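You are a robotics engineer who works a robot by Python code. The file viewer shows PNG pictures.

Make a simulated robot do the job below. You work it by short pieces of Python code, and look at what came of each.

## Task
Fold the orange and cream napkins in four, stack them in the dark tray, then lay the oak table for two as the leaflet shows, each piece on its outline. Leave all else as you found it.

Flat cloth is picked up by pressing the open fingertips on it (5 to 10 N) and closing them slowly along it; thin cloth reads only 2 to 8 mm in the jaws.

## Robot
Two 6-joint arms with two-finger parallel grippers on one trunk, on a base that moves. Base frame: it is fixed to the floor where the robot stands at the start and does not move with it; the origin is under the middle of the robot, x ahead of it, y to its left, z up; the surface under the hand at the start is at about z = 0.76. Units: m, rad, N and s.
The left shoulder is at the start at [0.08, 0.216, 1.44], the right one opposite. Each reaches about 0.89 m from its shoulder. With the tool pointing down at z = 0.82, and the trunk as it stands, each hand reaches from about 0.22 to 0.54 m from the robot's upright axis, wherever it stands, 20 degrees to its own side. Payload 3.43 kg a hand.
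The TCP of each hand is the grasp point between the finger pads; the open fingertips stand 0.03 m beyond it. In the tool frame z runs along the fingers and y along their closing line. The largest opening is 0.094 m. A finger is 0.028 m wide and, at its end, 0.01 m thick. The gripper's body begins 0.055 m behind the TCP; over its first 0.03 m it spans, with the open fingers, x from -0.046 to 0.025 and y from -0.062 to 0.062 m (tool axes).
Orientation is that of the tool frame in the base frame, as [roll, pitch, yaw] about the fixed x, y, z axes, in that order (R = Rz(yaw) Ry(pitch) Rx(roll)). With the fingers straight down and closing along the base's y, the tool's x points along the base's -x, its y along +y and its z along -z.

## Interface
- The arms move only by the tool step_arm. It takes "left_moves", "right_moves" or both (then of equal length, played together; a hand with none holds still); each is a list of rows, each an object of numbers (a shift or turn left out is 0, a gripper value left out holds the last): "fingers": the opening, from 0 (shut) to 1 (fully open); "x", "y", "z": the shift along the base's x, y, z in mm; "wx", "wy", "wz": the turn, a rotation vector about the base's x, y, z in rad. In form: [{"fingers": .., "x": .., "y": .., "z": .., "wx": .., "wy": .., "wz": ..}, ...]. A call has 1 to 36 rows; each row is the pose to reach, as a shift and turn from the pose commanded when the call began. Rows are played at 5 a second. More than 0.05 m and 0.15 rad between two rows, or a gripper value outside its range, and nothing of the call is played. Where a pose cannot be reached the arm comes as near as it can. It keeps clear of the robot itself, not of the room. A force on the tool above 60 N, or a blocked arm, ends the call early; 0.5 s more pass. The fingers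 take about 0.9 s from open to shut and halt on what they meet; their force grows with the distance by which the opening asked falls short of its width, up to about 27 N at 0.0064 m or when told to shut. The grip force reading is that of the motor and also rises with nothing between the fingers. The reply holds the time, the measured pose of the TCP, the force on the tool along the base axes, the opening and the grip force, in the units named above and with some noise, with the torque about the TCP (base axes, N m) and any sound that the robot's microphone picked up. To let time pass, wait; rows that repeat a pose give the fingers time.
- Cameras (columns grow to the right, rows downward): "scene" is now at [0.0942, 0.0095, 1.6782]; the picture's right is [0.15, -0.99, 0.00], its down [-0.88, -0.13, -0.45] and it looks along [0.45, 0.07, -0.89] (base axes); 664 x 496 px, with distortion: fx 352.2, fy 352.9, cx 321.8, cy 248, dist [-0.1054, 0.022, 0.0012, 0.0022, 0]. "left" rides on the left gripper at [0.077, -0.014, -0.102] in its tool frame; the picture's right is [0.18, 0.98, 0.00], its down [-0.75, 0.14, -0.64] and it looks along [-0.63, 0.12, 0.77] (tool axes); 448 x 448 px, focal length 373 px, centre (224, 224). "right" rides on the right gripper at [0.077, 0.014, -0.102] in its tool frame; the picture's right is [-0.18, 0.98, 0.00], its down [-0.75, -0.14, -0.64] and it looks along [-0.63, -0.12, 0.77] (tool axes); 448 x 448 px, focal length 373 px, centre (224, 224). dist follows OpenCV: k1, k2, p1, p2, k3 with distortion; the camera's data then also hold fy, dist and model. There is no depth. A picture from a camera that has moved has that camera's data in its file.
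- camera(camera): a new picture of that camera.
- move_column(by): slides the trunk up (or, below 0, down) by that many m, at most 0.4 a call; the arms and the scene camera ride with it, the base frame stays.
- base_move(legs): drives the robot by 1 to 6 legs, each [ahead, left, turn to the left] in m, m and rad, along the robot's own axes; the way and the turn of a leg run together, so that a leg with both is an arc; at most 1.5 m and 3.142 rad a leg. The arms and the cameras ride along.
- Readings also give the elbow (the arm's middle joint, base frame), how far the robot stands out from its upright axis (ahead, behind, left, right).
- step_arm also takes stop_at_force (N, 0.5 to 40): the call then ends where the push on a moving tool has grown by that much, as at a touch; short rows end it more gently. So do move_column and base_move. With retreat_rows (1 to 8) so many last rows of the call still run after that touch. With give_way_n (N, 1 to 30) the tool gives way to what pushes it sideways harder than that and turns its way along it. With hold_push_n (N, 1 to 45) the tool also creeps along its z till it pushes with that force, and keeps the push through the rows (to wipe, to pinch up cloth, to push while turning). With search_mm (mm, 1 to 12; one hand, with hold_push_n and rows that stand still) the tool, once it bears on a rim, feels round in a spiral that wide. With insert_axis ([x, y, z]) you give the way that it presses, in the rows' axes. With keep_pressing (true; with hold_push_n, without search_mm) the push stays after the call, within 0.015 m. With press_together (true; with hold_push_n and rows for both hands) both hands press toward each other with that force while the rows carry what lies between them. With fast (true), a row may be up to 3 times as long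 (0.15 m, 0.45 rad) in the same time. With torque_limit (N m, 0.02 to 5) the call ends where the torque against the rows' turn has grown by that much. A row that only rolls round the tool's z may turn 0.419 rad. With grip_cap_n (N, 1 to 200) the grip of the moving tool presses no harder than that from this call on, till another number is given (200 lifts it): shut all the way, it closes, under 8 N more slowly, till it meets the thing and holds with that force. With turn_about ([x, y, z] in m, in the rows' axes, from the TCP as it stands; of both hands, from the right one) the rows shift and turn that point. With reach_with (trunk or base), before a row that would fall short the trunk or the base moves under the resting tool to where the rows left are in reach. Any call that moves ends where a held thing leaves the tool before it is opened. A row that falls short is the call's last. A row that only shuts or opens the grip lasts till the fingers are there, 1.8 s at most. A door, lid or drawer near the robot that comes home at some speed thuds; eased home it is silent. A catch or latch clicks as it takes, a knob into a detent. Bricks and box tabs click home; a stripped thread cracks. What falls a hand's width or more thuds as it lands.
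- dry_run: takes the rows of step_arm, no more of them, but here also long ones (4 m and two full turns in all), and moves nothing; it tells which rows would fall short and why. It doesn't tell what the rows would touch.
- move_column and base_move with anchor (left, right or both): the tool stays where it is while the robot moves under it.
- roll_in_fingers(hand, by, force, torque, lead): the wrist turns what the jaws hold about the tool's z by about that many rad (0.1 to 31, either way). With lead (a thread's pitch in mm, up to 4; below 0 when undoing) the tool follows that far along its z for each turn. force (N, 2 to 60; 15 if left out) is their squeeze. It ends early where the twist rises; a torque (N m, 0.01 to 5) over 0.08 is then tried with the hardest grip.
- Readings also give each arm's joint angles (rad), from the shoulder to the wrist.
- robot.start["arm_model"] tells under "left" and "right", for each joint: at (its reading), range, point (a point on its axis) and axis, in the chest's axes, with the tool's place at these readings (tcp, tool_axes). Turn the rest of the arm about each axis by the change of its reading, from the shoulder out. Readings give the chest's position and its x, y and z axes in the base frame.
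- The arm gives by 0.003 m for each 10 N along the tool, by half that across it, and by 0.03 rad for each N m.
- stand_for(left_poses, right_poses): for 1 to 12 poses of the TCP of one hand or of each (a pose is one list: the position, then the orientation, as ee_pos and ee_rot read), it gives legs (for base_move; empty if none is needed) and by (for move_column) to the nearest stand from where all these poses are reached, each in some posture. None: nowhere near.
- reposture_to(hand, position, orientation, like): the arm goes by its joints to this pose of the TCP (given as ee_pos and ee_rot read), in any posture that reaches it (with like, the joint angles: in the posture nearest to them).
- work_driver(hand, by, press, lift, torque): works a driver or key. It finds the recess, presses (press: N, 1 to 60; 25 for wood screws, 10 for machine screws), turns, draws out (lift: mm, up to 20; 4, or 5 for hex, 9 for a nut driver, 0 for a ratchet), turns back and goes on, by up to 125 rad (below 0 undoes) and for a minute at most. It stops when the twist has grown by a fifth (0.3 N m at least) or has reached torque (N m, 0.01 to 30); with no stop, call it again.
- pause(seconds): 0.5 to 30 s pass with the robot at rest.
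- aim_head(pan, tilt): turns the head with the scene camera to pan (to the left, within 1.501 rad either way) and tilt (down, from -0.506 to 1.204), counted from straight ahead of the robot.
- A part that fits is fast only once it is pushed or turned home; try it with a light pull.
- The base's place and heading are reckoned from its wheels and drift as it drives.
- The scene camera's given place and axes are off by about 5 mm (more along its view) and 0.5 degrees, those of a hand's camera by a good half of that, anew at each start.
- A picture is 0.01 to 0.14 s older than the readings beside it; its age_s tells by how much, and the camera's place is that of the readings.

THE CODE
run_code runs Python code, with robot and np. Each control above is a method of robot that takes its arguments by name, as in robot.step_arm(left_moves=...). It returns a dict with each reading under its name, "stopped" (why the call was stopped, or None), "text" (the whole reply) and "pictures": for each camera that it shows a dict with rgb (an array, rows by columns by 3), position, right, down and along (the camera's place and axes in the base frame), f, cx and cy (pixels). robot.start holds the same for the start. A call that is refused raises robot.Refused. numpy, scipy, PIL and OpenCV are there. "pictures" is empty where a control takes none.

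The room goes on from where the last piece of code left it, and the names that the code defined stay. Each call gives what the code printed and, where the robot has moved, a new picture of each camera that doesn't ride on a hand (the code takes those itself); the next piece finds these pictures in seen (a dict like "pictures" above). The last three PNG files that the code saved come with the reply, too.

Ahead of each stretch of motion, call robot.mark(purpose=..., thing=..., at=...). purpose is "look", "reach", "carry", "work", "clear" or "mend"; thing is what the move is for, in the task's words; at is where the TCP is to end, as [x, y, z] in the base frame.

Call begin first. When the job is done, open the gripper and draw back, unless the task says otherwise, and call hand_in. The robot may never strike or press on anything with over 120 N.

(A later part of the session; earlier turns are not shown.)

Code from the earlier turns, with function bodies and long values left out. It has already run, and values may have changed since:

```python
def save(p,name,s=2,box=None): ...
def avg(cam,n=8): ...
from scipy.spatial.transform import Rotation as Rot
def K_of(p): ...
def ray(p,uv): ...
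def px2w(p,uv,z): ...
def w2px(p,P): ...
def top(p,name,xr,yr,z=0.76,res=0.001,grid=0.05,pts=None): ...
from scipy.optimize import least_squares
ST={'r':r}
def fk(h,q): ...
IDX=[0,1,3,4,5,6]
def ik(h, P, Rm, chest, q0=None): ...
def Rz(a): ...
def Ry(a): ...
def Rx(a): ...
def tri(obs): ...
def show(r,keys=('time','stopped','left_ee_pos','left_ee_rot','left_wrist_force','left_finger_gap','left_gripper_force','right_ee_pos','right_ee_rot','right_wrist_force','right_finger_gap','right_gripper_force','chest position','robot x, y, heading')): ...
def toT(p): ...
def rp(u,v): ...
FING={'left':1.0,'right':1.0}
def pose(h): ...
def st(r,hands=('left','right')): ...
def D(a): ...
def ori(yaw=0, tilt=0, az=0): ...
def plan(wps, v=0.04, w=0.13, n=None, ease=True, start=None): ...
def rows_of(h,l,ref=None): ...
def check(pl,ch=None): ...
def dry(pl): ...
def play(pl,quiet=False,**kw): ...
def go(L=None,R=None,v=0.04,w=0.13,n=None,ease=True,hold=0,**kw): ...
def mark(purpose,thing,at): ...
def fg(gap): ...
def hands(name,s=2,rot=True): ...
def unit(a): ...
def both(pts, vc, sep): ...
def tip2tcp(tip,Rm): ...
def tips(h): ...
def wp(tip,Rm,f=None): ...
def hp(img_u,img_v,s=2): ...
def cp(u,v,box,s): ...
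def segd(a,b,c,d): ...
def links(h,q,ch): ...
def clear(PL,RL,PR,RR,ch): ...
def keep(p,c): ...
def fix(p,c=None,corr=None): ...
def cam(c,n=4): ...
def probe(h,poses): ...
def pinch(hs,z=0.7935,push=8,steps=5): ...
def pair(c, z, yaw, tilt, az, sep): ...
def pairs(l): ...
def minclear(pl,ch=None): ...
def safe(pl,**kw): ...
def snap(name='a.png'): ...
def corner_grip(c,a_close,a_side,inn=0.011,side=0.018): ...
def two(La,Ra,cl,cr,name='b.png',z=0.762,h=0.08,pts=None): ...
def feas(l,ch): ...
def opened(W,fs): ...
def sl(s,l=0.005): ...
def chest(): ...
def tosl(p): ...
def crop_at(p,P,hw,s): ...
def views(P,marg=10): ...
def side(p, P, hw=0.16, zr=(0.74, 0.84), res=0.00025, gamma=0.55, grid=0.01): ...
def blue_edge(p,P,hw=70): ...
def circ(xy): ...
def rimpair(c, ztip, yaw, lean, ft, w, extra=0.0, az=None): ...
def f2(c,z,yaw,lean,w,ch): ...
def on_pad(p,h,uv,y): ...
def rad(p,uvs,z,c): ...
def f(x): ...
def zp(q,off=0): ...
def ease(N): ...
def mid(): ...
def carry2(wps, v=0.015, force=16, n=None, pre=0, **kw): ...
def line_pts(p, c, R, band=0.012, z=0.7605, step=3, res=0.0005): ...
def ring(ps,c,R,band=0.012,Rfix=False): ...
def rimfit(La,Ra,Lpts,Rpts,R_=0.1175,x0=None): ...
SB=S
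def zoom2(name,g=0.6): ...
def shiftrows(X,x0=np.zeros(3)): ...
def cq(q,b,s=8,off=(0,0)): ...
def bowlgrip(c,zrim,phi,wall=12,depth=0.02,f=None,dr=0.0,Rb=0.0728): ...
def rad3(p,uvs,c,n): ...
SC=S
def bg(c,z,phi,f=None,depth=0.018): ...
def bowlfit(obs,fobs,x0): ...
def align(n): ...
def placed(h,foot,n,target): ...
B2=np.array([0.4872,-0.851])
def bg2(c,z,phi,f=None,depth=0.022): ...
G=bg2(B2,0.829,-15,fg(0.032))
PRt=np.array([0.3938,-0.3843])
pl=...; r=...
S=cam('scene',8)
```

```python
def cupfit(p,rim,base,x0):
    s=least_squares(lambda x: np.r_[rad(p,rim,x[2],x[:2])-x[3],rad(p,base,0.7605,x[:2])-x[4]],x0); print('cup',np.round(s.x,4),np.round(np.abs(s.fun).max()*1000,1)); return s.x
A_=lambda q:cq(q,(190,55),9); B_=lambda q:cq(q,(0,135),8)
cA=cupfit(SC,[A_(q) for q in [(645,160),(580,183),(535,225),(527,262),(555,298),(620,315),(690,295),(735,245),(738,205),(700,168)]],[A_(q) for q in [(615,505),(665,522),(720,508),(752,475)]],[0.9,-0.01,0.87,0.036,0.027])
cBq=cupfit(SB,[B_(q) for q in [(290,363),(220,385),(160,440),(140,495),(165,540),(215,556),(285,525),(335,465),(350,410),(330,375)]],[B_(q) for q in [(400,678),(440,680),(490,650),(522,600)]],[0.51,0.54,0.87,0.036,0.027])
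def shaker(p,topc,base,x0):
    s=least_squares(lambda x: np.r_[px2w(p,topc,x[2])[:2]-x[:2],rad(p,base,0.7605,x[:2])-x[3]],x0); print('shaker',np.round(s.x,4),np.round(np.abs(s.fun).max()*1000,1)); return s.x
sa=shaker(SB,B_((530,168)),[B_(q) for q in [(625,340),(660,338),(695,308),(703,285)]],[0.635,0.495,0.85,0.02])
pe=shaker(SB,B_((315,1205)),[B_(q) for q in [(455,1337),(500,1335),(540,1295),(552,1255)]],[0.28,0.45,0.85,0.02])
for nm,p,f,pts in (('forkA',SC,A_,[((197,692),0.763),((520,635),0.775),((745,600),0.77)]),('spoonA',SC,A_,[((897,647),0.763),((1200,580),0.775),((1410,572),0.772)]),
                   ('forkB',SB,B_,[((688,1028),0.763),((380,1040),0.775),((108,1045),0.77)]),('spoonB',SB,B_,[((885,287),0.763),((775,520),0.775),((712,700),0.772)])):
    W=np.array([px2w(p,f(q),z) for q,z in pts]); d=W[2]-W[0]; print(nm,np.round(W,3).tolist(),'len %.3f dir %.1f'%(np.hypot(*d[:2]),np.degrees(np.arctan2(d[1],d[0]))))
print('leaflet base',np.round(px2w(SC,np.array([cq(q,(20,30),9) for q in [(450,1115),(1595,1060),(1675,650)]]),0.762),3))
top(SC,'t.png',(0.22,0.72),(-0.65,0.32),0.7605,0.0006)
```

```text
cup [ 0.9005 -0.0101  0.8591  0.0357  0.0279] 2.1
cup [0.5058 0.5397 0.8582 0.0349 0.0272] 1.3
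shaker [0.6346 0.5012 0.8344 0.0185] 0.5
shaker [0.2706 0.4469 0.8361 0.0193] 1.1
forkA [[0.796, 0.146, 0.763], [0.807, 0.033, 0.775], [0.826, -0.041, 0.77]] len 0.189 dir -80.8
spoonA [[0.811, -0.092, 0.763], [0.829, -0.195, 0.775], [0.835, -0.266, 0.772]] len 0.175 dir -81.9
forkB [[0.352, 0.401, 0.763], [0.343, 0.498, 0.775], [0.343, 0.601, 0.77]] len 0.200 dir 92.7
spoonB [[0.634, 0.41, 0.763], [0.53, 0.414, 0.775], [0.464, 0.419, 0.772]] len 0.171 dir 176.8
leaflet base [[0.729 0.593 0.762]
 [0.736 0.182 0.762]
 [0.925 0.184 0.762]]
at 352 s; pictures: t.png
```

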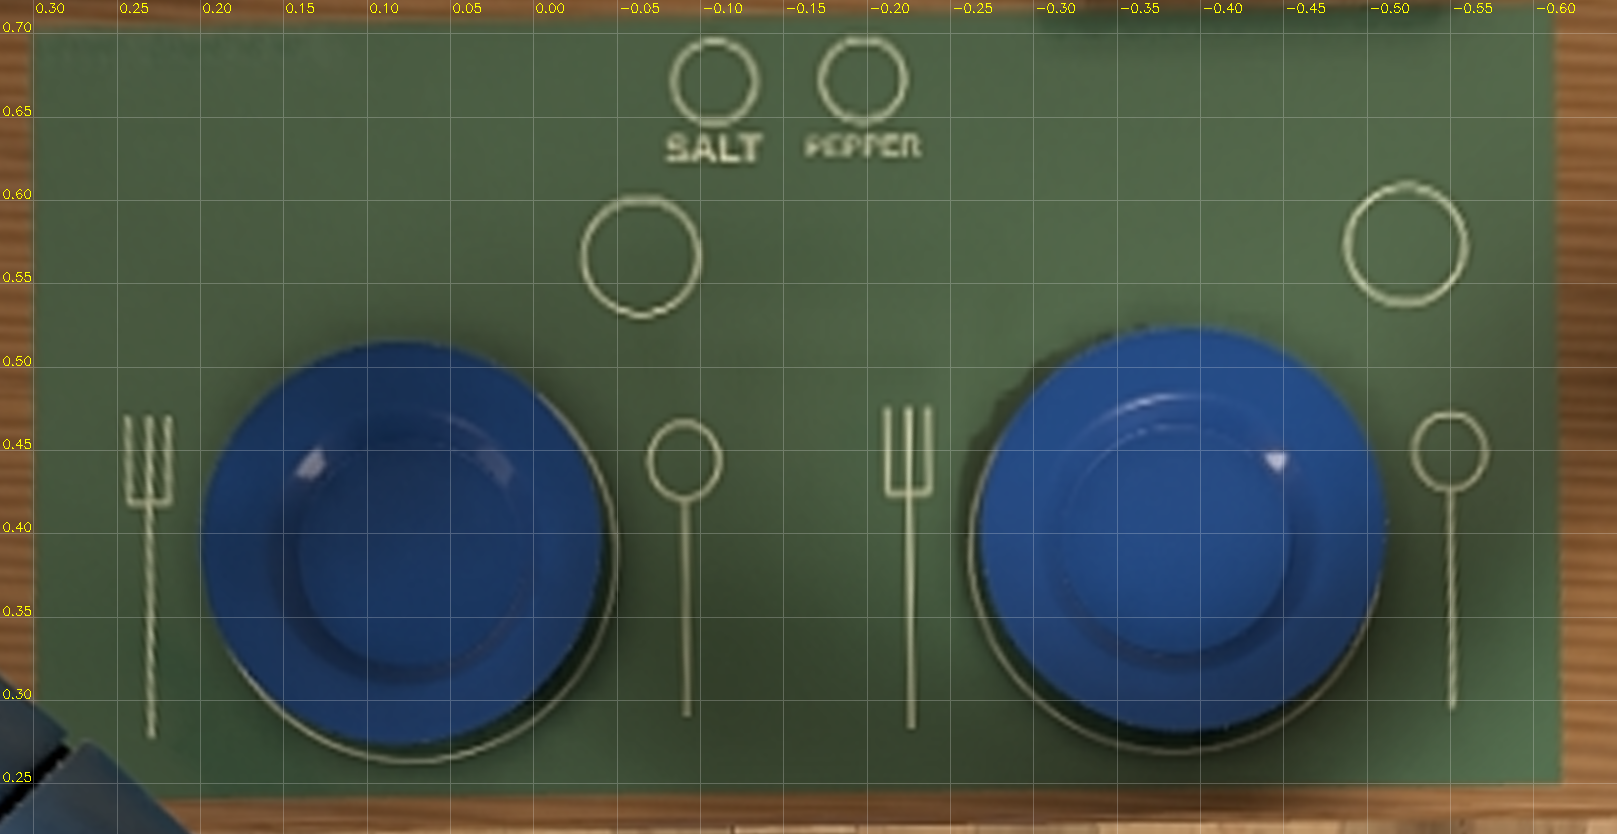

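```python
def side_grip(c,z,az,tilt,f=None,back=0.0):
    Rm=ori(az,tilt,az); return (np.array([c[0],c[1],z])-Rm[:,2]*back,Rm,f)
def cut_grip(c,ztip,head,roll=0,f=None,pitch=0):
    # fingers close across a utensil whose head points toward 'head'; roll leans the fingers about its length, toward its left
    Rm=Rz(D(head))@Rot.from_euler('x',D(roll)).as_matrix()@ori(0,pitch,0); return wp((c[0],c[1],ztip),Rm,f)
def tk(h,w,ch,nm):
    q0=np.array(ST['r'][h+'_joint angles']); q0[6]=0; q0[0]=0
    q,e,el=ik(h,w[0],w[1],ch,q0); print('%-10s %s e=%.3f q=%s elbow=%s'%(nm,h[0],e,np.round(q[IDX],2).tolist(),np.round(el,2).tolist()))
print(cut_grip((0.8,0),0.763,-81,8)[1][:,2])
for ch in ((0.095,-0.03,1.24,0),(0.095,-0.03,1.27,0)):
    print(ch)
    for t in (35,42): tk('right',side_grip(cA,0.834,17,t),ch,'cupA %d'%t); tk('right',side_grip((0.573,-0.523),0.834,-8,t),ch,' place'); tk('right',side_grip((0.573,-0.523),0.88,-8,t),ch,' hover')
    for ro in (0,8): tk('left',cut_grip((0.806,0.045),0.763,-81,ro),ch,'forkA %d'%ro); tk('right',cut_grip((0.826,-0.18),0.763,-82,ro),ch,'spoonA'); tk('left',cut_grip((0.806,0.045),0.81,-81,ro),ch,' hover')
for ch in ((0.0,-0.07,1.36,0),):
    print(ch)
    tk('left',cut_grip((0.38,0.23),0.763,0,8),ch,'L fork'); tk('left',cut_grip((0.38,0.23),0.82,0,8),ch,' hover'); tk('right',cut_grip((0.385,-0.55),0.763,0,8),ch,'R spoon'); tk('right',cut_grip((0.385,-0.55),0.87,0,8),ch,' hover')
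    for t in (35,45):
        tk('left',side_grip(pe,0.812,55,t),ch,'pepper %d'%t); tk('left',side_grip((0.673,-0.1975),0.812,-30,t),ch,' place')
    tk('left',side_grip(sa,0.812,32,35),ch,'salt'); tk('left',side_grip((0.671,-0.108),0.812,-25,35),ch,' place')
    tk('left',side_grip(cBq,0.834,43,15),ch,'cupB'); tk('left',side_grip((0.566,-0.064),0.834,-23,15),ch,' place')
    tk('left',cut_grip((0.54,0.413),0.763,-183),ch,'spoonB'); tk('left',cut_grip((0.54,0.413),0.763,-3),ch,'spoonB b'); tk('left',cut_grip((0.385,-0.091),0.763,0),ch,' place'); tk('left',cut_grip((0.385,-0.091),0.763,-180),ch,' place b')
    tk('left',cut_grip((0.346,0.50),0.763,92.7),ch,'forkB'); tk('left',cut_grip((0.385,-0.2255),0.763,0),ch,' place')
```

```text
[ 0.13745965  0.02177147 -0.99026807]
(0.095, -0.03, 1.24, 0)
cupA 35    r e=0.004 q=[-0.32, 1.11, 0.22, -0.02, -0.71, 0.03] elbow=[0.5, -0.14, 1.11]
 place     r e=0.000 q=[0.75, 0.14, 1.92, 0.33, -1.54, -0.53] elbow=[0.24, -0.3, 0.89]
 hover     r e=0.000 q=[0.75, 0.19, 2.01, 0.34, -1.67, -0.48] elbow=[0.25, -0.32, 0.89]
cupA 42    r e=0.000 q=[-0.32, 0.94, 0.53, -0.02, -0.74, 0.03] elbow=[0.47, -0.15, 1.06]
 place     r e=0.000 q=[0.78, 0.08, 1.94, 0.42, -1.41, -0.58] elbow=[0.22, -0.29, 0.88]
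 hover     r e=0.000 q=[0.78, 0.13, 2.03, 0.41, -1.54, -0.52] elbow=[0.23, -0.3, 0.89]
forkA 0    l e=0.005 q=[-0.22, 1.11, 0.22, 0.0, -1.31, -1.19] elbow=[0.51, 0.11, 1.11]
spoonA     r e=0.010 q=[-0.1, 1.11, 0.22, -0.0, -1.29, 1.53] elbow=[0.51, -0.21, 1.11]
 hover     l e=0.000 q=[-0.22, 1.03, 0.53, 0.0, -1.56, -1.19] elbow=[0.5, 0.11, 1.08]
forkA 8    l e=0.000 q=[-0.24, 0.86, 0.71, -0.05, -1.44, -1.17] elbow=[0.47, 0.11, 1.03]
spoonA     r e=0.000 q=[-0.1, 0.89, 0.65, 0.01, -1.4, 1.53] elbow=[0.48, -0.22, 1.04]
 hover     l e=0.000 q=[-0.24, 0.85, 0.88, -0.05, -1.6, -1.18] elbow=[0.46, 0.12, 1.03]
(0.095, -0.03, 1.27, 0)
cupA 35    r e=0.013 q=[-0.32, 1.07, 0.22, -0.02, -0.64, 0.03] elbow=[0.49, -0.14, 1.13]
 place     r e=0.000 q=[0.75, 0.11, 1.85, 0.34, -1.45, -0.56] elbow=[0.23, -0.3, 0.91]
 hover     r e=0.000 q=[0.75, 0.15, 1.95, 0.33, -1.58, -0.51] elbow=[0.24, -0.31, 0.92]
cupA 42    r e=0.003 q=[-0.32, 1.04, 0.22, -0.03, -0.52, 0.04] elbow=[0.49, -0.14, 1.12]
 place     r e=0.000 q=[0.78, 0.06, 1.87, 0.42, -1.32, -0.61] elbow=[0.22, -0.29, 0.91]
 hover     r e=0.000 q=[0.78, 0.1, 1.97, 0.41, -1.45, -0.55] elbow=[0.23, -0.3, 0.91]
forkA 0    l e=0.013 q=[-0.22, 1.07, 0.22, 0.0, -1.24, -1.19] elbow=[0.5, 0.11, 1.13]
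spoonA     r e=0.018 q=[-0.1, 1.07, 0.22, -0.0, -1.22, 1.53] elbow=[0.51, -0.21, 1.13]
 hover     l e=0.001 q=[-0.22, 1.13, 0.22, 0.0, -1.35, -1.19] elbow=[0.51, 0.11, 1.15]
forkA 8    l e=0.000 q=[-0.24, 0.9, 0.55, -0.06, -1.31, -1.16] elbow=[0.47, 0.11, 1.07]
spoonA     r e=0.000 q=[-0.1, 0.95, 0.44, 0.01, -1.25, 1.53] elbow=[0.49, -0.21, 1.09]
 hover     l e=0.000 q=[-0.24, 0.85, 0.78, -0.05, -1.51, -1.18] elbow=[0.46, 0.12, 1.06]
(0.0, -0.07, 1.36, 0)
L fork     l e=0.000 q=[0.17, -0.14, 1.83, -0.14, -1.66, -0.18] elbow=[0.06, 0.14, 1.0]
 hover     l e=0.000 q=[0.17, -0.13, 1.99, -0.14, -1.84, -0.21] elbow=[0.07, 0.14, 1.0]
R spoon    r e=0.000 q=[0.77, 0.2, 1.44, 0.1, -1.73, -0.76] elbow=[0.16, -0.36, 1.01]
 hover     r e=0.010 q=[0.77, 0.21, 1.74, 0.11, -2.01, -0.73] elbow=[0.16, -0.36, 1.01]
pepper 35  l e=0.000 q=[1.03, -0.32, 1.93, 0.05, -1.0, -0.08] elbow=[0.04, 0.08, 1.0]
 place     l e=0.000 q=[-0.52, 0.84, 0.3, -0.0, -0.53, 0.0] elbow=[0.33, -0.0, 1.15]
pepper 45  l e=0.000 q=[1.04, -0.39, 1.91, 0.08, -0.74, -0.12] elbow=[0.03, 0.06, 1.01]
 place     l e=0.000 q=[-0.52, 0.67, 0.56, -0.0, -0.44, 0.0] elbow=[0.3, 0.02, 1.1]
salt       l e=0.000 q=[0.57, 0.62, 0.73, 0.01, -0.74, -0.02] elbow=[0.28, 0.28, 1.09]
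 place     l e=0.000 q=[-0.4, 0.54, 0.86, 0.03, -0.79, -0.05] elbow=[0.28, 0.06, 1.07]
cupB       l e=0.000 q=[0.75, 0.51, 1.08, -0.0, -1.33, 0.0] elbow=[0.23, 0.29, 1.06]
 place     l e=0.000 q=[-0.41, 0.34, 1.35, -0.0, -1.43, 0.01] elbow=[0.22, 0.08, 1.03]
spoonB     l e=0.102 q=[0.36, 0.92, 0.03, -0.41, -1.02, -3.0] elbow=[0.37, 0.25, 1.17]
spoonB b   l e=0.000 q=[0.53, 0.55, 0.91, -0.0, -1.46, -0.58] elbow=[0.27, 0.26, 1.07]
 place     l e=0.000 q=[-0.66, 0.08, 1.59, 0.0, -1.67, 0.66] elbow=[0.13, 0.1, 1.0]
 place b   l e=0.000 q=[-0.66, 0.08, 1.59, 0.0, -1.67, -2.48] elbow=[0.13, 0.1, 1.0]
forkB      l e=0.000 q=[0.93, 0.25, 1.38, -0.0, -1.63, 0.69] elbow=[0.15, 0.24, 1.02]
 place     l e=0.000 q=[-0.88, 0.36, 1.21, 0.0, -1.57, 0.88] elbow=[0.18, 0.02, 1.03]
at 352 s; pictures: none, as the robot has not moved
```

```python
OBS={'bowlL':(0.384,0.072,0.077,0.836),'bowlR':(0.394,-0.384,0.077,0.836),'plateL':(0.385,0.072,0.118,0.782),'plateR':(0.394,-0.384,0.118,0.782),
     'cupA':(cA[0],cA[1],0.036,0.859),'cupB':(cBq[0],cBq[1],0.036,0.859),'salt':(sa[0],sa[1],0.021,0.84),'pepper':(pe[0],pe[1],0.021,0.84)}
def spheres(h,q,ch,P,Rm,f):
    Rc=Rz(ch[3]); pts=[Rc@x+np.array(ch[:3]) for x in fk(h,q)[2]]; sh,el,wr=pts[1],pts[3],pts[5]; out=[]
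    for t in np.linspace(0.3,1,6): out.append((sh+(el-sh)*t,0.062,'upper'))
    for t in np.linspace(0.12,1,8): out.append((el+(wr-el)*t,0.05,'fore'))
    for x in (-0.034,0.013):
        for y in np.linspace(-0.05,0.05,5):
            for z in (-0.067,-0.10): out.append((P+Rm@np.array([x,y,z]),0.014,'body'))
    out.append((P+Rm@np.array([0.088,0.014*(1 if h=='right' else -1),-0.112]),0.028,'cam'))
    g=f*0.094/2
    for sy in (-1,1):
        for x in (-0.008,0.008):
            for z,o,r_ in ((0.024,0.005,0.006),(0.005,0.006,0.007),(-0.02,0.009,0.01),(-0.042,0.01,0.012)): out.append((P+Rm@np.array([x,sy*(g+o),z]),r_,'finger'))
    return out
def obsd(c,skip):
    o={}
    for k,(u,v,r_,z) in OBS.items():
        if k in skip: continue
        dh=np.hypot(c[0]-u,c[1]-v)-r_; dz=c[2]-z; o[k]=np.hypot(max(dh,0),max(dz,0)) if (dh>0 or dz>0) else max(dh,dz)
    ul=0.733+0.36*max(0,c[2]-0.76)
    o['leaflet']=np.linalg.norm([max(0,ul-c[0])*0.94,max(0,0.18-c[1],c[1]-0.60),max(0,c[2]-1.08)]); o['wall']=0.972-c[0]
    if 'tray' not in skip: o['tray']=np.linalg.norm([max(0,0.724-c[0]),max(0,c[1]+0.305,-0.553-c[1]),max(0,c[2]-0.795)])
    return o
def clear(pl,ch=None,skip=(),q0=None,lim=0.04):
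    ch=ch or chest(); res={}; SP={}
    for h,l in pl.items():
        q=np.array((q0 or {}).get(h,ST['r'][h+'_joint angles'])); best={}; worst=0; SP[h]=[]
        for i,(p,Rm,f) in enumerate(l):
            q,e,el=ik(h,p,Rm,ch,q); worst=max(worst,e); sp=spheres(h,q,ch,p,Rm,FING[h] if f is None else f); SP[h].append(sp)
            for c,r_,nm in sp:
                for k,d in obsd(c,skip).items():
                    if d-r_<best.get((nm,k),(lim,))[0]: best[(nm,k)]=(round(float(d-r_),3),i)
        print('clear',h,'rows',len(l),'ik %.4f'%worst,best,'q',np.round(q[IDX],2).tolist()); res[h]=q
    if len(pl)==2:
        m=[]
        for a,b in zip(SP['left'],SP['right']):
            A=np.array([x[0] for x in a]); B=np.array([x[0] for x in b]); m.append((np.linalg.norm(A[:,None]-B[None],axis=2)-np.array([x[1] for x in a])[:,None]-np.array([x[1] for x in b])[None]).min())
        print('  arm-arm min %.3f'%min(m))
    return res
CR=np.array([0.5734,-0.5231]); CL=np.array([0.5663,-0.0644])
for cz,t in ((1.25,42),(1.27,46)):
    ch=(0.095,-0.01,cz,0); g=side_grip(cA,0.834,15,t,0.75)
    pl=plan({'right':[side_grip((0.885,-0.03),0.875,15,t),side_grip((0.80,-0.25),0.895,5,t),side_grip((0.66,-0.47),0.885,-5,t),side_grip(CR,0.86,-8,t),side_grip(CR,0.834,-8,t)]},start={'right':g},v=0.04)
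    pl['right']=[(a,b,0.75) for a,b,c in [g]+pl['right']]
    clear(pl,ch,skip=('cupA',),q0={'right':[-0.3,0.9,0,0.5,0,-0.7,0]},lim=0.06)
    for w in (wp((0.62,0.30,0.89),ori(-80,25,10),0.4),wp((0.66,0.22,0.87),ori(-80,22,0),0.4),cut_grip((0.806,0.045),0.763,-81,8,0.3)): clear({'left':[w]},ch,lim=0.06,skip=('cupA',))
    clear({'right':[cut_grip((0.826,-0.18),0.763,-82,8,0.3)]},ch,lim=0.06,skip=('cupA',),q0={'right':[-0.3,0.9,0,0.5,0,-0.7,0]})
```

```text
clear right rows 19 ik 0.0000 {('finger', 'wall'): (0.034, 0), ('upper', 'bowlR'): (0.035, 13), ('fore', 'bowlR'): (0.043, 18), ('cam', 'bowlR'): (0.015, 18), ('cam', 'plateR'): (0.048, 18)} q [0.81, 0.11, 1.87, 0.44, -1.39, -0.62]
clear left rows 1 ik 0.0000 {} q [0.22, 0.2, 2.17, 0.02, -1.93, -1.6]
clear left rows 1 ik 0.0000 {('upper', 'bowlL'): (0.049, 0)} q [0.04, 0.27, 2.01, 0.01, -1.89, -1.43]
clear left rows 1 ik 0.0000 {('cam', 'leaflet'): (0.03, 0)} q [-0.27, 0.9, 0.6, -0.06, -1.38, -1.14]
clear right rows 1 ik 0.0000 {} q [-0.07, 0.89, 0.62, 0.01, -1.37, 1.5]
clear right rows 19 ik 0.0000 {('finger', 'wall'): (0.033, 0), ('upper', 'bowlR'): (0.055, 12), ('cam', 'bowlR'): (0.01, 18), ('fore', 'bowlR'): (0.053, 18), ('cam', 'plateR'): (0.038, 18)} q [0.83, 0.07, 1.82, 0.5, -1.26, -0.69]
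clear left rows 1 ik 0.0000 {} q [0.22, 0.16, 2.14, 0.02, -1.87, -1.61]
clear left rows 1 ik 0.0000 {} q [0.04, 0.24, 1.98, 0.01, -1.83, -1.43]
clear left rows 1 ik 0.0000 {('cam', 'leaflet'): (0.03, 0)} q [-0.27, 0.94, 0.45, -0.06, -1.27, -1.13]
clear right rows 1 ik 0.0000 {} q [-0.07, 0.93, 0.47, 0.01, -1.27, 1.49]
at 352 s; pictures: none, as the robot has not moved
```

```python
W=bg2(PRt+np.array([0.001,0]),0.8335,0)
mark('carry','second bowl',W[0])
r=go(R=[W],v=0.005)
p,Rm=pose('right')
mark('clear','second bowl',p-Rm[:,2]*0.045)
r=robot.step_arm(right_moves=[{'fingers':fg(0.014)},{'fingers':fg(0.024)},{'fingers':fg(0.03)}]); FING['right']=fg(0.03); ST['r']=r
OFF=np.array([0.145,0.189,-0.083])
GR=side_grip(cA,0.834,15,42,1.0,back=0.11); GL=wp((0.64,0.26,0.88),ori(-80,25,5),fg(0.035))
pL,RL=pose('left')
mark('reach','red cup at the back',GR[0]-OFF)
pl=plan({'right':[(p-Rm[:,2]*0.045,Rm,fg(0.03)),wp((0.42,-0.34,0.915),ori(72,26,3),fg(0.05)),(GR[0]-OFF,GR[1],1.0)],
         'left':[(pL+np.array([0.004,-0.004,0.003]),RL,None),wp((0.40,0.22,0.915),ori(-70,16,0),fg(0.055)),(GL[0]-OFF,GL[1],GL[2])]},v=0.04)
clear(pl); r=safe(pl)
S=cam('scene',8); save(S,'s.png',2)
```

```text
t=352.9 stopped=None chest=[-0.05, -0.199, 1.338, -0.002]
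  R p=[0.3175, -0.3847, 0.8423] z=[0.332, 0.003, -0.943] y=[-0.943, -0.004, -0.332] F=[0.8, 0.8, 0.0] M=[-0.05, 0.35, 0.12] gap=0.0047 grip=27.1 elbowz=0.99
clear right rows 14 ik 0.0000 {('finger', 'bowlR'): (-0.003, 0), ('finger', 'plateR'): (0.038, 0)} q [-0.3, 0.61, 1.35, -0.03, -1.23, 0.04]
clear left rows 14 ik 0.0000 {} q [0.13, 0.2, 2.11, 0.02, -1.87, -1.51]
  arm-arm min 0.222
t=358.1 stopped=None chest=[-0.05, -0.199, 1.338, -0.002]
  R p=[0.6845, -0.2184, 0.9986] z=[0.647, 0.176, -0.742] y=[-0.257, 0.966, 0.005] F=[0.5, 1.6, -0.8] M=[-0.21, 0.06, 0.04] gap=0.0926 grip=0.0 elbowz=1.06
  L p=[0.4824, 0.0695, 0.9911] z=[0.418, 0.036, -0.908] y=[0.892, 0.172, 0.418] F=[-1.6, 0.5, 0.4] M=[-0.18, -0.2, 0.02] gap=0.0355 grip=0.0 elbowz=0.99
at 358 s; pictures: scene, s.png
```

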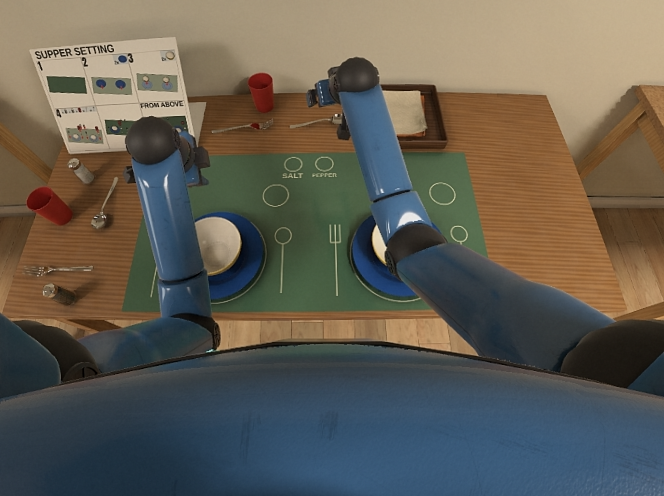

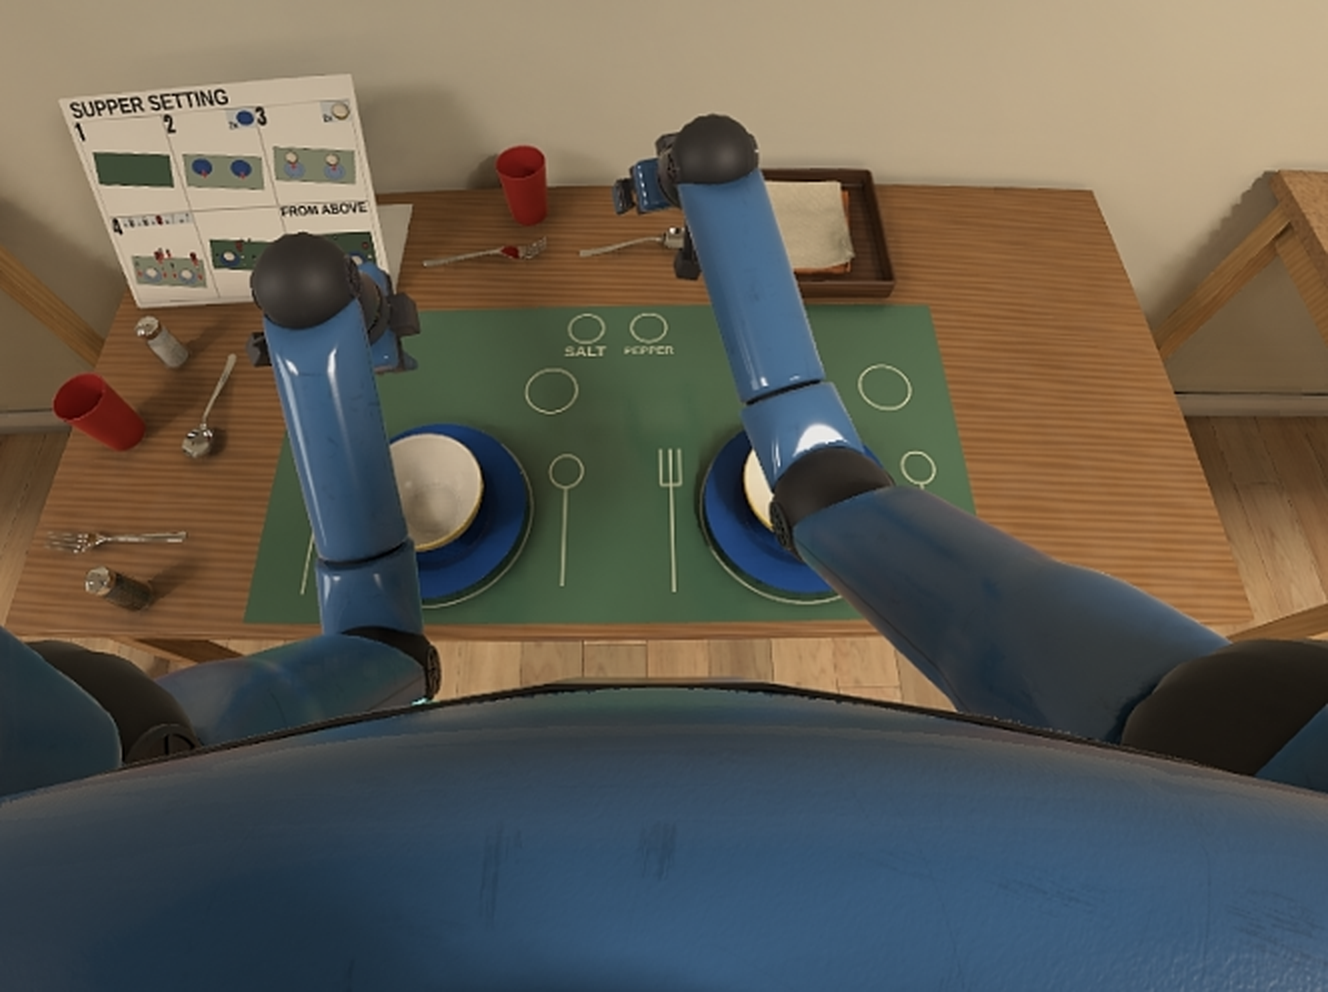

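```python
mark('reach','red cup at the back',GR[0])
r=robot.base_move(legs=[[0.141,0.189,0.0]]); st(r)
if not r['stopped']:
    r=robot.move_column(by=-0.083); st(r)
La,Ra=hands('h.png')
S=cam('scene',8); save(S,'s.png',2); SD=S
```

```text
t=360.5 stopped=None chest=[0.09, -0.01, 1.338, 0.006]
  L p=[0.62, 0.2625, 0.9902] z=[0.416, 0.038, -0.908] y=[0.892, 0.178, 0.416] F=[-1.2, -0.9, 3.0] M=[0.07, -0.11, 0.14] gap=0.0355 grip=0.1 elbowz=0.99
  R p=[0.8241, -0.0245, 0.9986] z=[0.645, 0.182, -0.742] y=[-0.267, 0.964, 0.004] F=[-0.0, 1.6, 0.5] M=[-0.23, 0.19, 0.15] gap=0.0926 grip=0.1 elbowz=1.06
t=362.1 stopped=None chest=[0.089, -0.011, 1.255, 0.006]
  L p=[0.6192, 0.2615, 0.9085] z=[0.418, 0.039, -0.908] y=[0.891, 0.178, 0.418] F=[-1.4, -0.9, 1.1] M=[0.07, 0.01, 0.01] gap=0.0355 grip=0.0 elbowz=0.91
  R p=[0.8236, -0.0256, 0.9168] z=[0.647, 0.181, -0.74] y=[-0.265, 0.964, 0.004] F=[0.4, 0.6, -0.4] M=[0.09, 0.02, 0.22] gap=0.0926 grip=0.0 elbowz=0.98
at 362 s; pictures: scene, h.png, s.png
```

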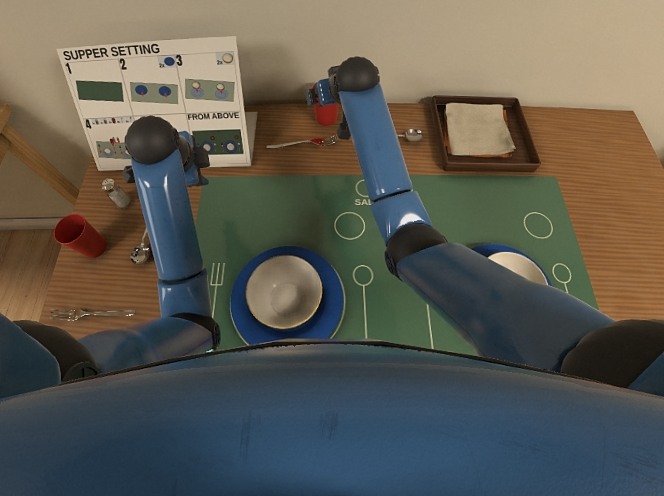

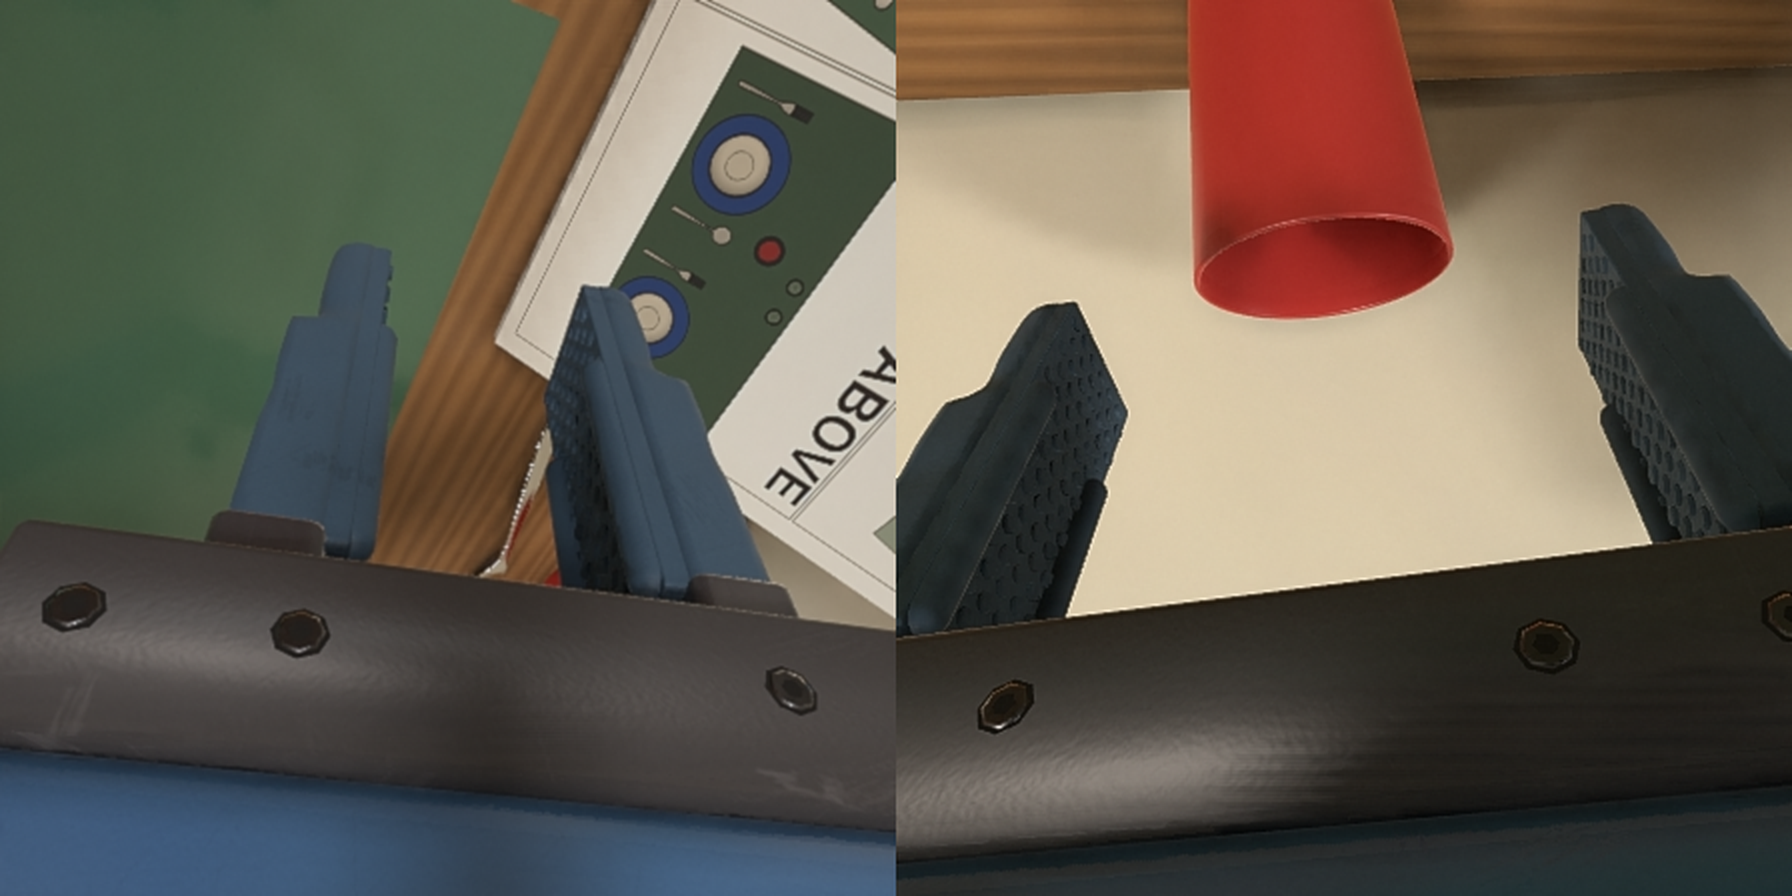

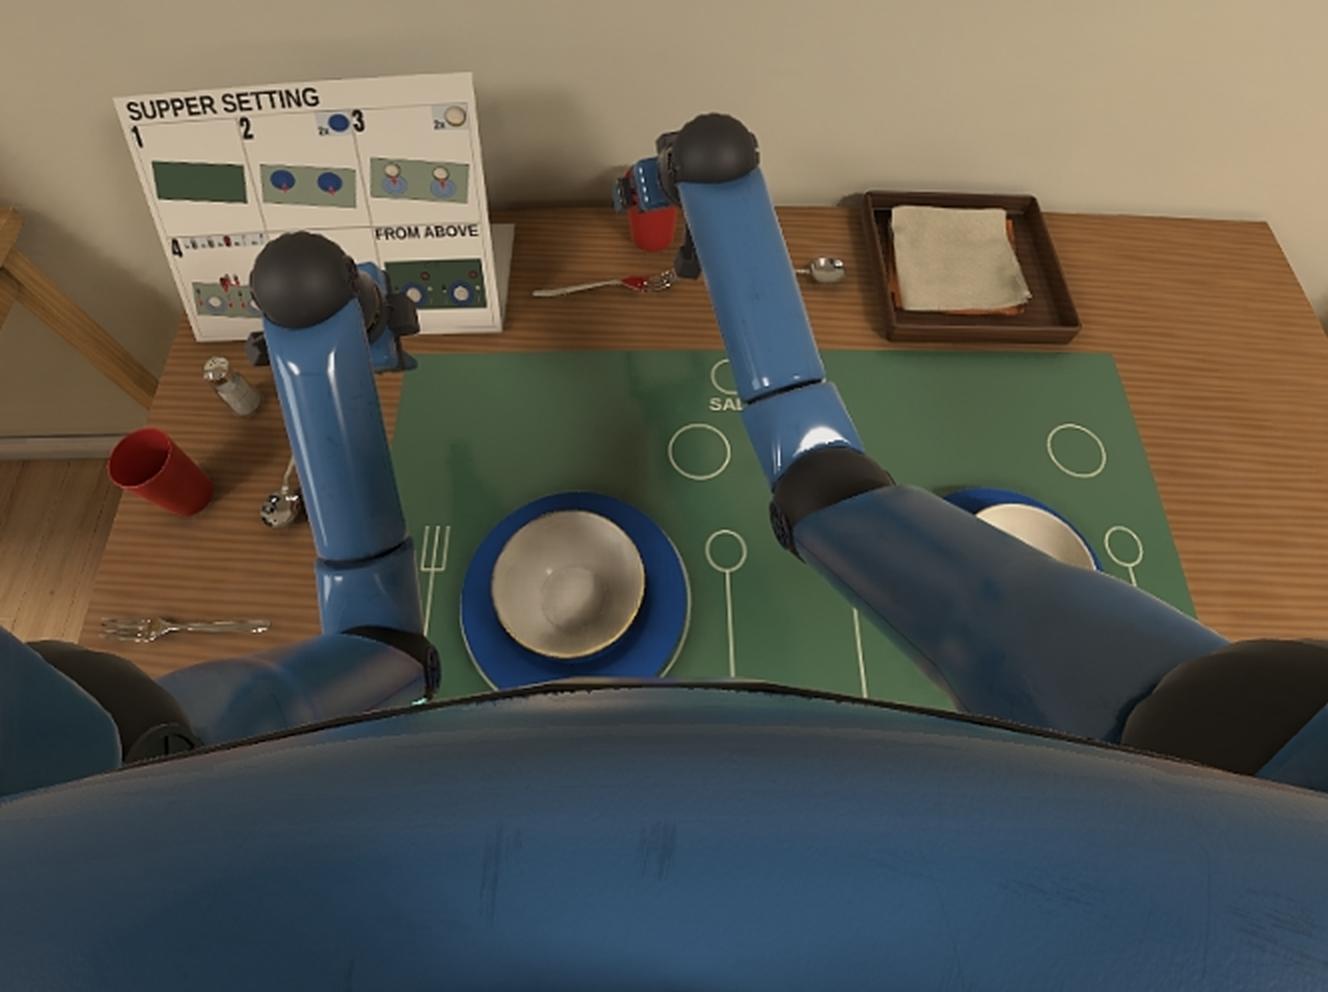

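```python
rimA=[hp(*q) for q in [(1197,283),(1215,255),(1260,231),(1320,217),(1380,214),(1430,225),(1452,250),(1435,280),(1380,305),(1310,319),(1250,317),(1210,302)]]
s=least_squares(lambda x: rad(Ra,rimA,x[2],x[:2])-0.0355,[0.9,-0.01,0.859]); print(np.round(s.x,4),np.abs(s.fun).max())
print(circ(px2w(Ra,np.array(rimA),0.859)[:,:2]))
bs=[(632/2,238/2),(640/2,248/2),(655/2,251/2),(670/2,246/2)]
print(least_squares(lambda x: rad(S,bs,0.7605,x)-0.0277,[0.9,-0.01]).x)
CR,_=ring([S],CR,0.0345,0.012); CL,_=ring([S],CL,0.0345,0.012); ring([S],(0.444,-0.091),0.022,0.009); ring([S],(0.45,-0.55),0.022,0.009)
cA2=s.x
```

```text
[ 0.8941 -0.0114  0.8645] 0.0007761145659443414
(array([ 0.90790699, -0.00927039,  0.03799467]), np.float64(0.00041565766472911533))
[ 0.90246869 -0.01045975]
ring [ 0.5747 -0.5255] R 0.0348 n 120 res 0.0002
ring [ 0.5681 -0.0643] R 0.0346 n 120 res 0.0002
ring [ 0.4448 -0.0904] R 0.0216 n 119 res 0.0007
ring [ 0.4506 -0.5523] R 0.0218 n 119 res 0.0007
at 362 s; pictures: none, as the robot has not moved
```

```python
cA=np.array([0.9022,-0.0103]); G=side_grip(cA,0.837,15,42,1.0)
mark('reach','red cup at the back',G[0])
pl=plan({'right':[G]},v=0.018); clear(pl,skip=('cupA',)); r=safe(pl)
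if r:
    r=robot.step_arm(right_moves=[{'fingers':0.0}],grip_cap_n=12); FING['right']=0; st(r,('right',))
La,Ra=hands('h.png')
```

```text
clear right rows 8 ik 0.0000 {('finger', 'wall'): (0.029, 7)} q [-0.29, 0.97, 0.42, -0.03, -0.66, 0.05]
t=364.2 stopped=None chest=[0.089, -0.011, 1.255, 0.006]
  R p=[0.9024, -0.0101, 0.8366] z=[0.647, 0.176, -0.742] y=[-0.258, 0.966, 0.004] F=[0.9, 0.3, 1.3] M=[-0.22, 0.27, 0.32] gap=0.0926 grip=0.2 elbowz=1.08
t=366.0 stopped=None chest=[0.089, -0.011, 1.255, 0.005]
  R p=[0.9016, -0.0104, 0.8367] z=[0.646, 0.174, -0.743] y=[-0.257, 0.966, 0.003] F=[1.4, 0.8, 1.3] M=[-0.14, 0.25, 0.29] gap=0.0756 grip=9.6 elbowz=1.08
at 366 s; pictures: scene, h.png
```

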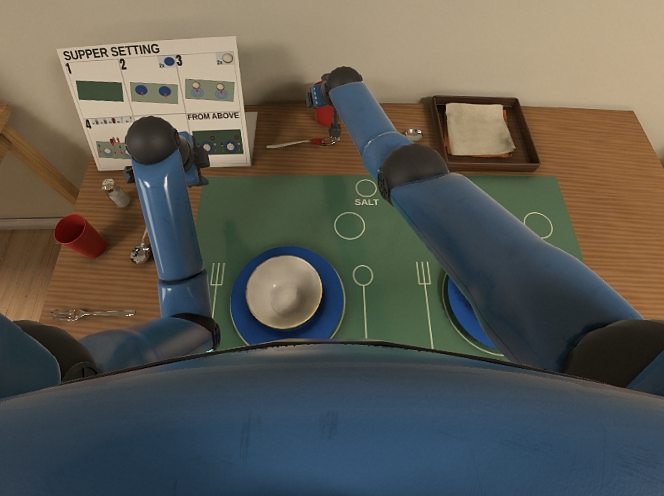

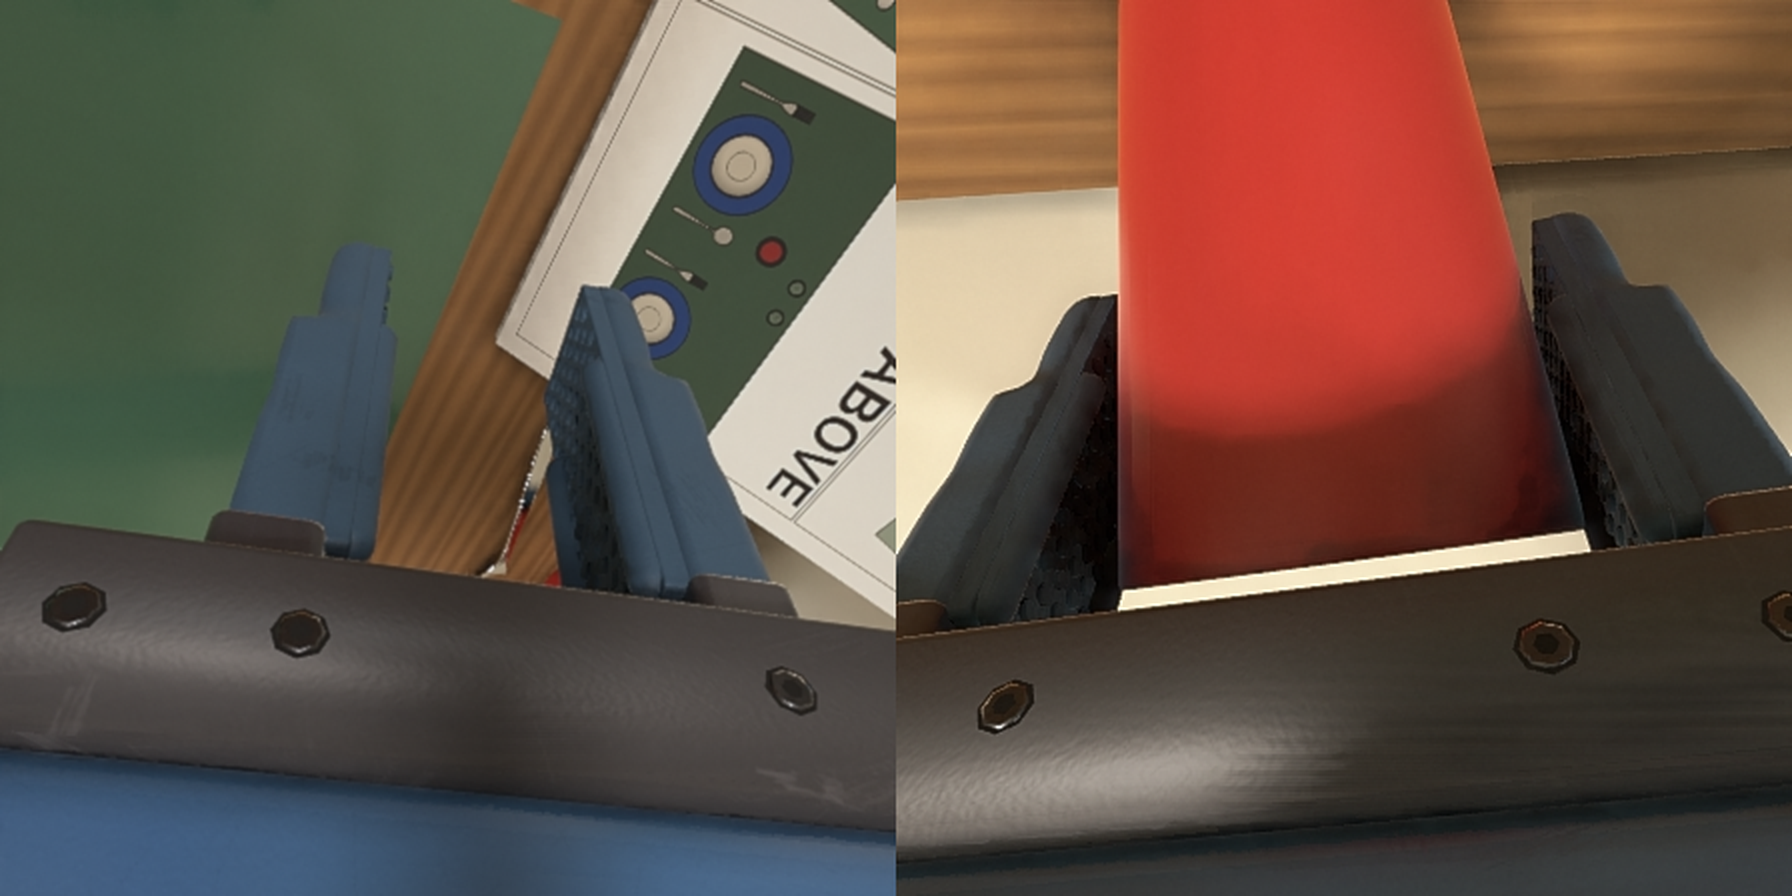

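```python
mark('carry','red cup',(CR[0],CR[1],0.837))
pl=plan({'right':[side_grip((0.893,-0.016),0.868,15,42),side_grip((0.83,-0.09),0.892,15,42),side_grip((0.69,-0.33),0.895,15,42),side_grip(CR+np.array([0.012,0.022]),0.872,15,42),side_grip(CR,0.851,15,42)]},v=0.035)
clear(pl,skip=('cupA',)); r=safe(pl)
La,Ra=hands('h.png')
S=cam('scene',8); save(S,'s.png',8,(480,160,620,290))
```

```text
clear right rows 20 ik 0.0000 {} q [0.89, 0.25, 1.73, 0.66, -1.61, -1.0]
t=370.4 stopped=None chest=[0.089, -0.011, 1.255, 0.006]
  R p=[0.5748, -0.5254, 0.8506] z=[0.645, 0.171, -0.745] y=[-0.259, 0.966, -0.003] F=[1.3, 2.6, -0.4] M=[-0.23, 0.06, 0.05] gap=0.0756 grip=10.2 elbowz=0.91
at 370 s; pictures: scene, h.png, s.png
```

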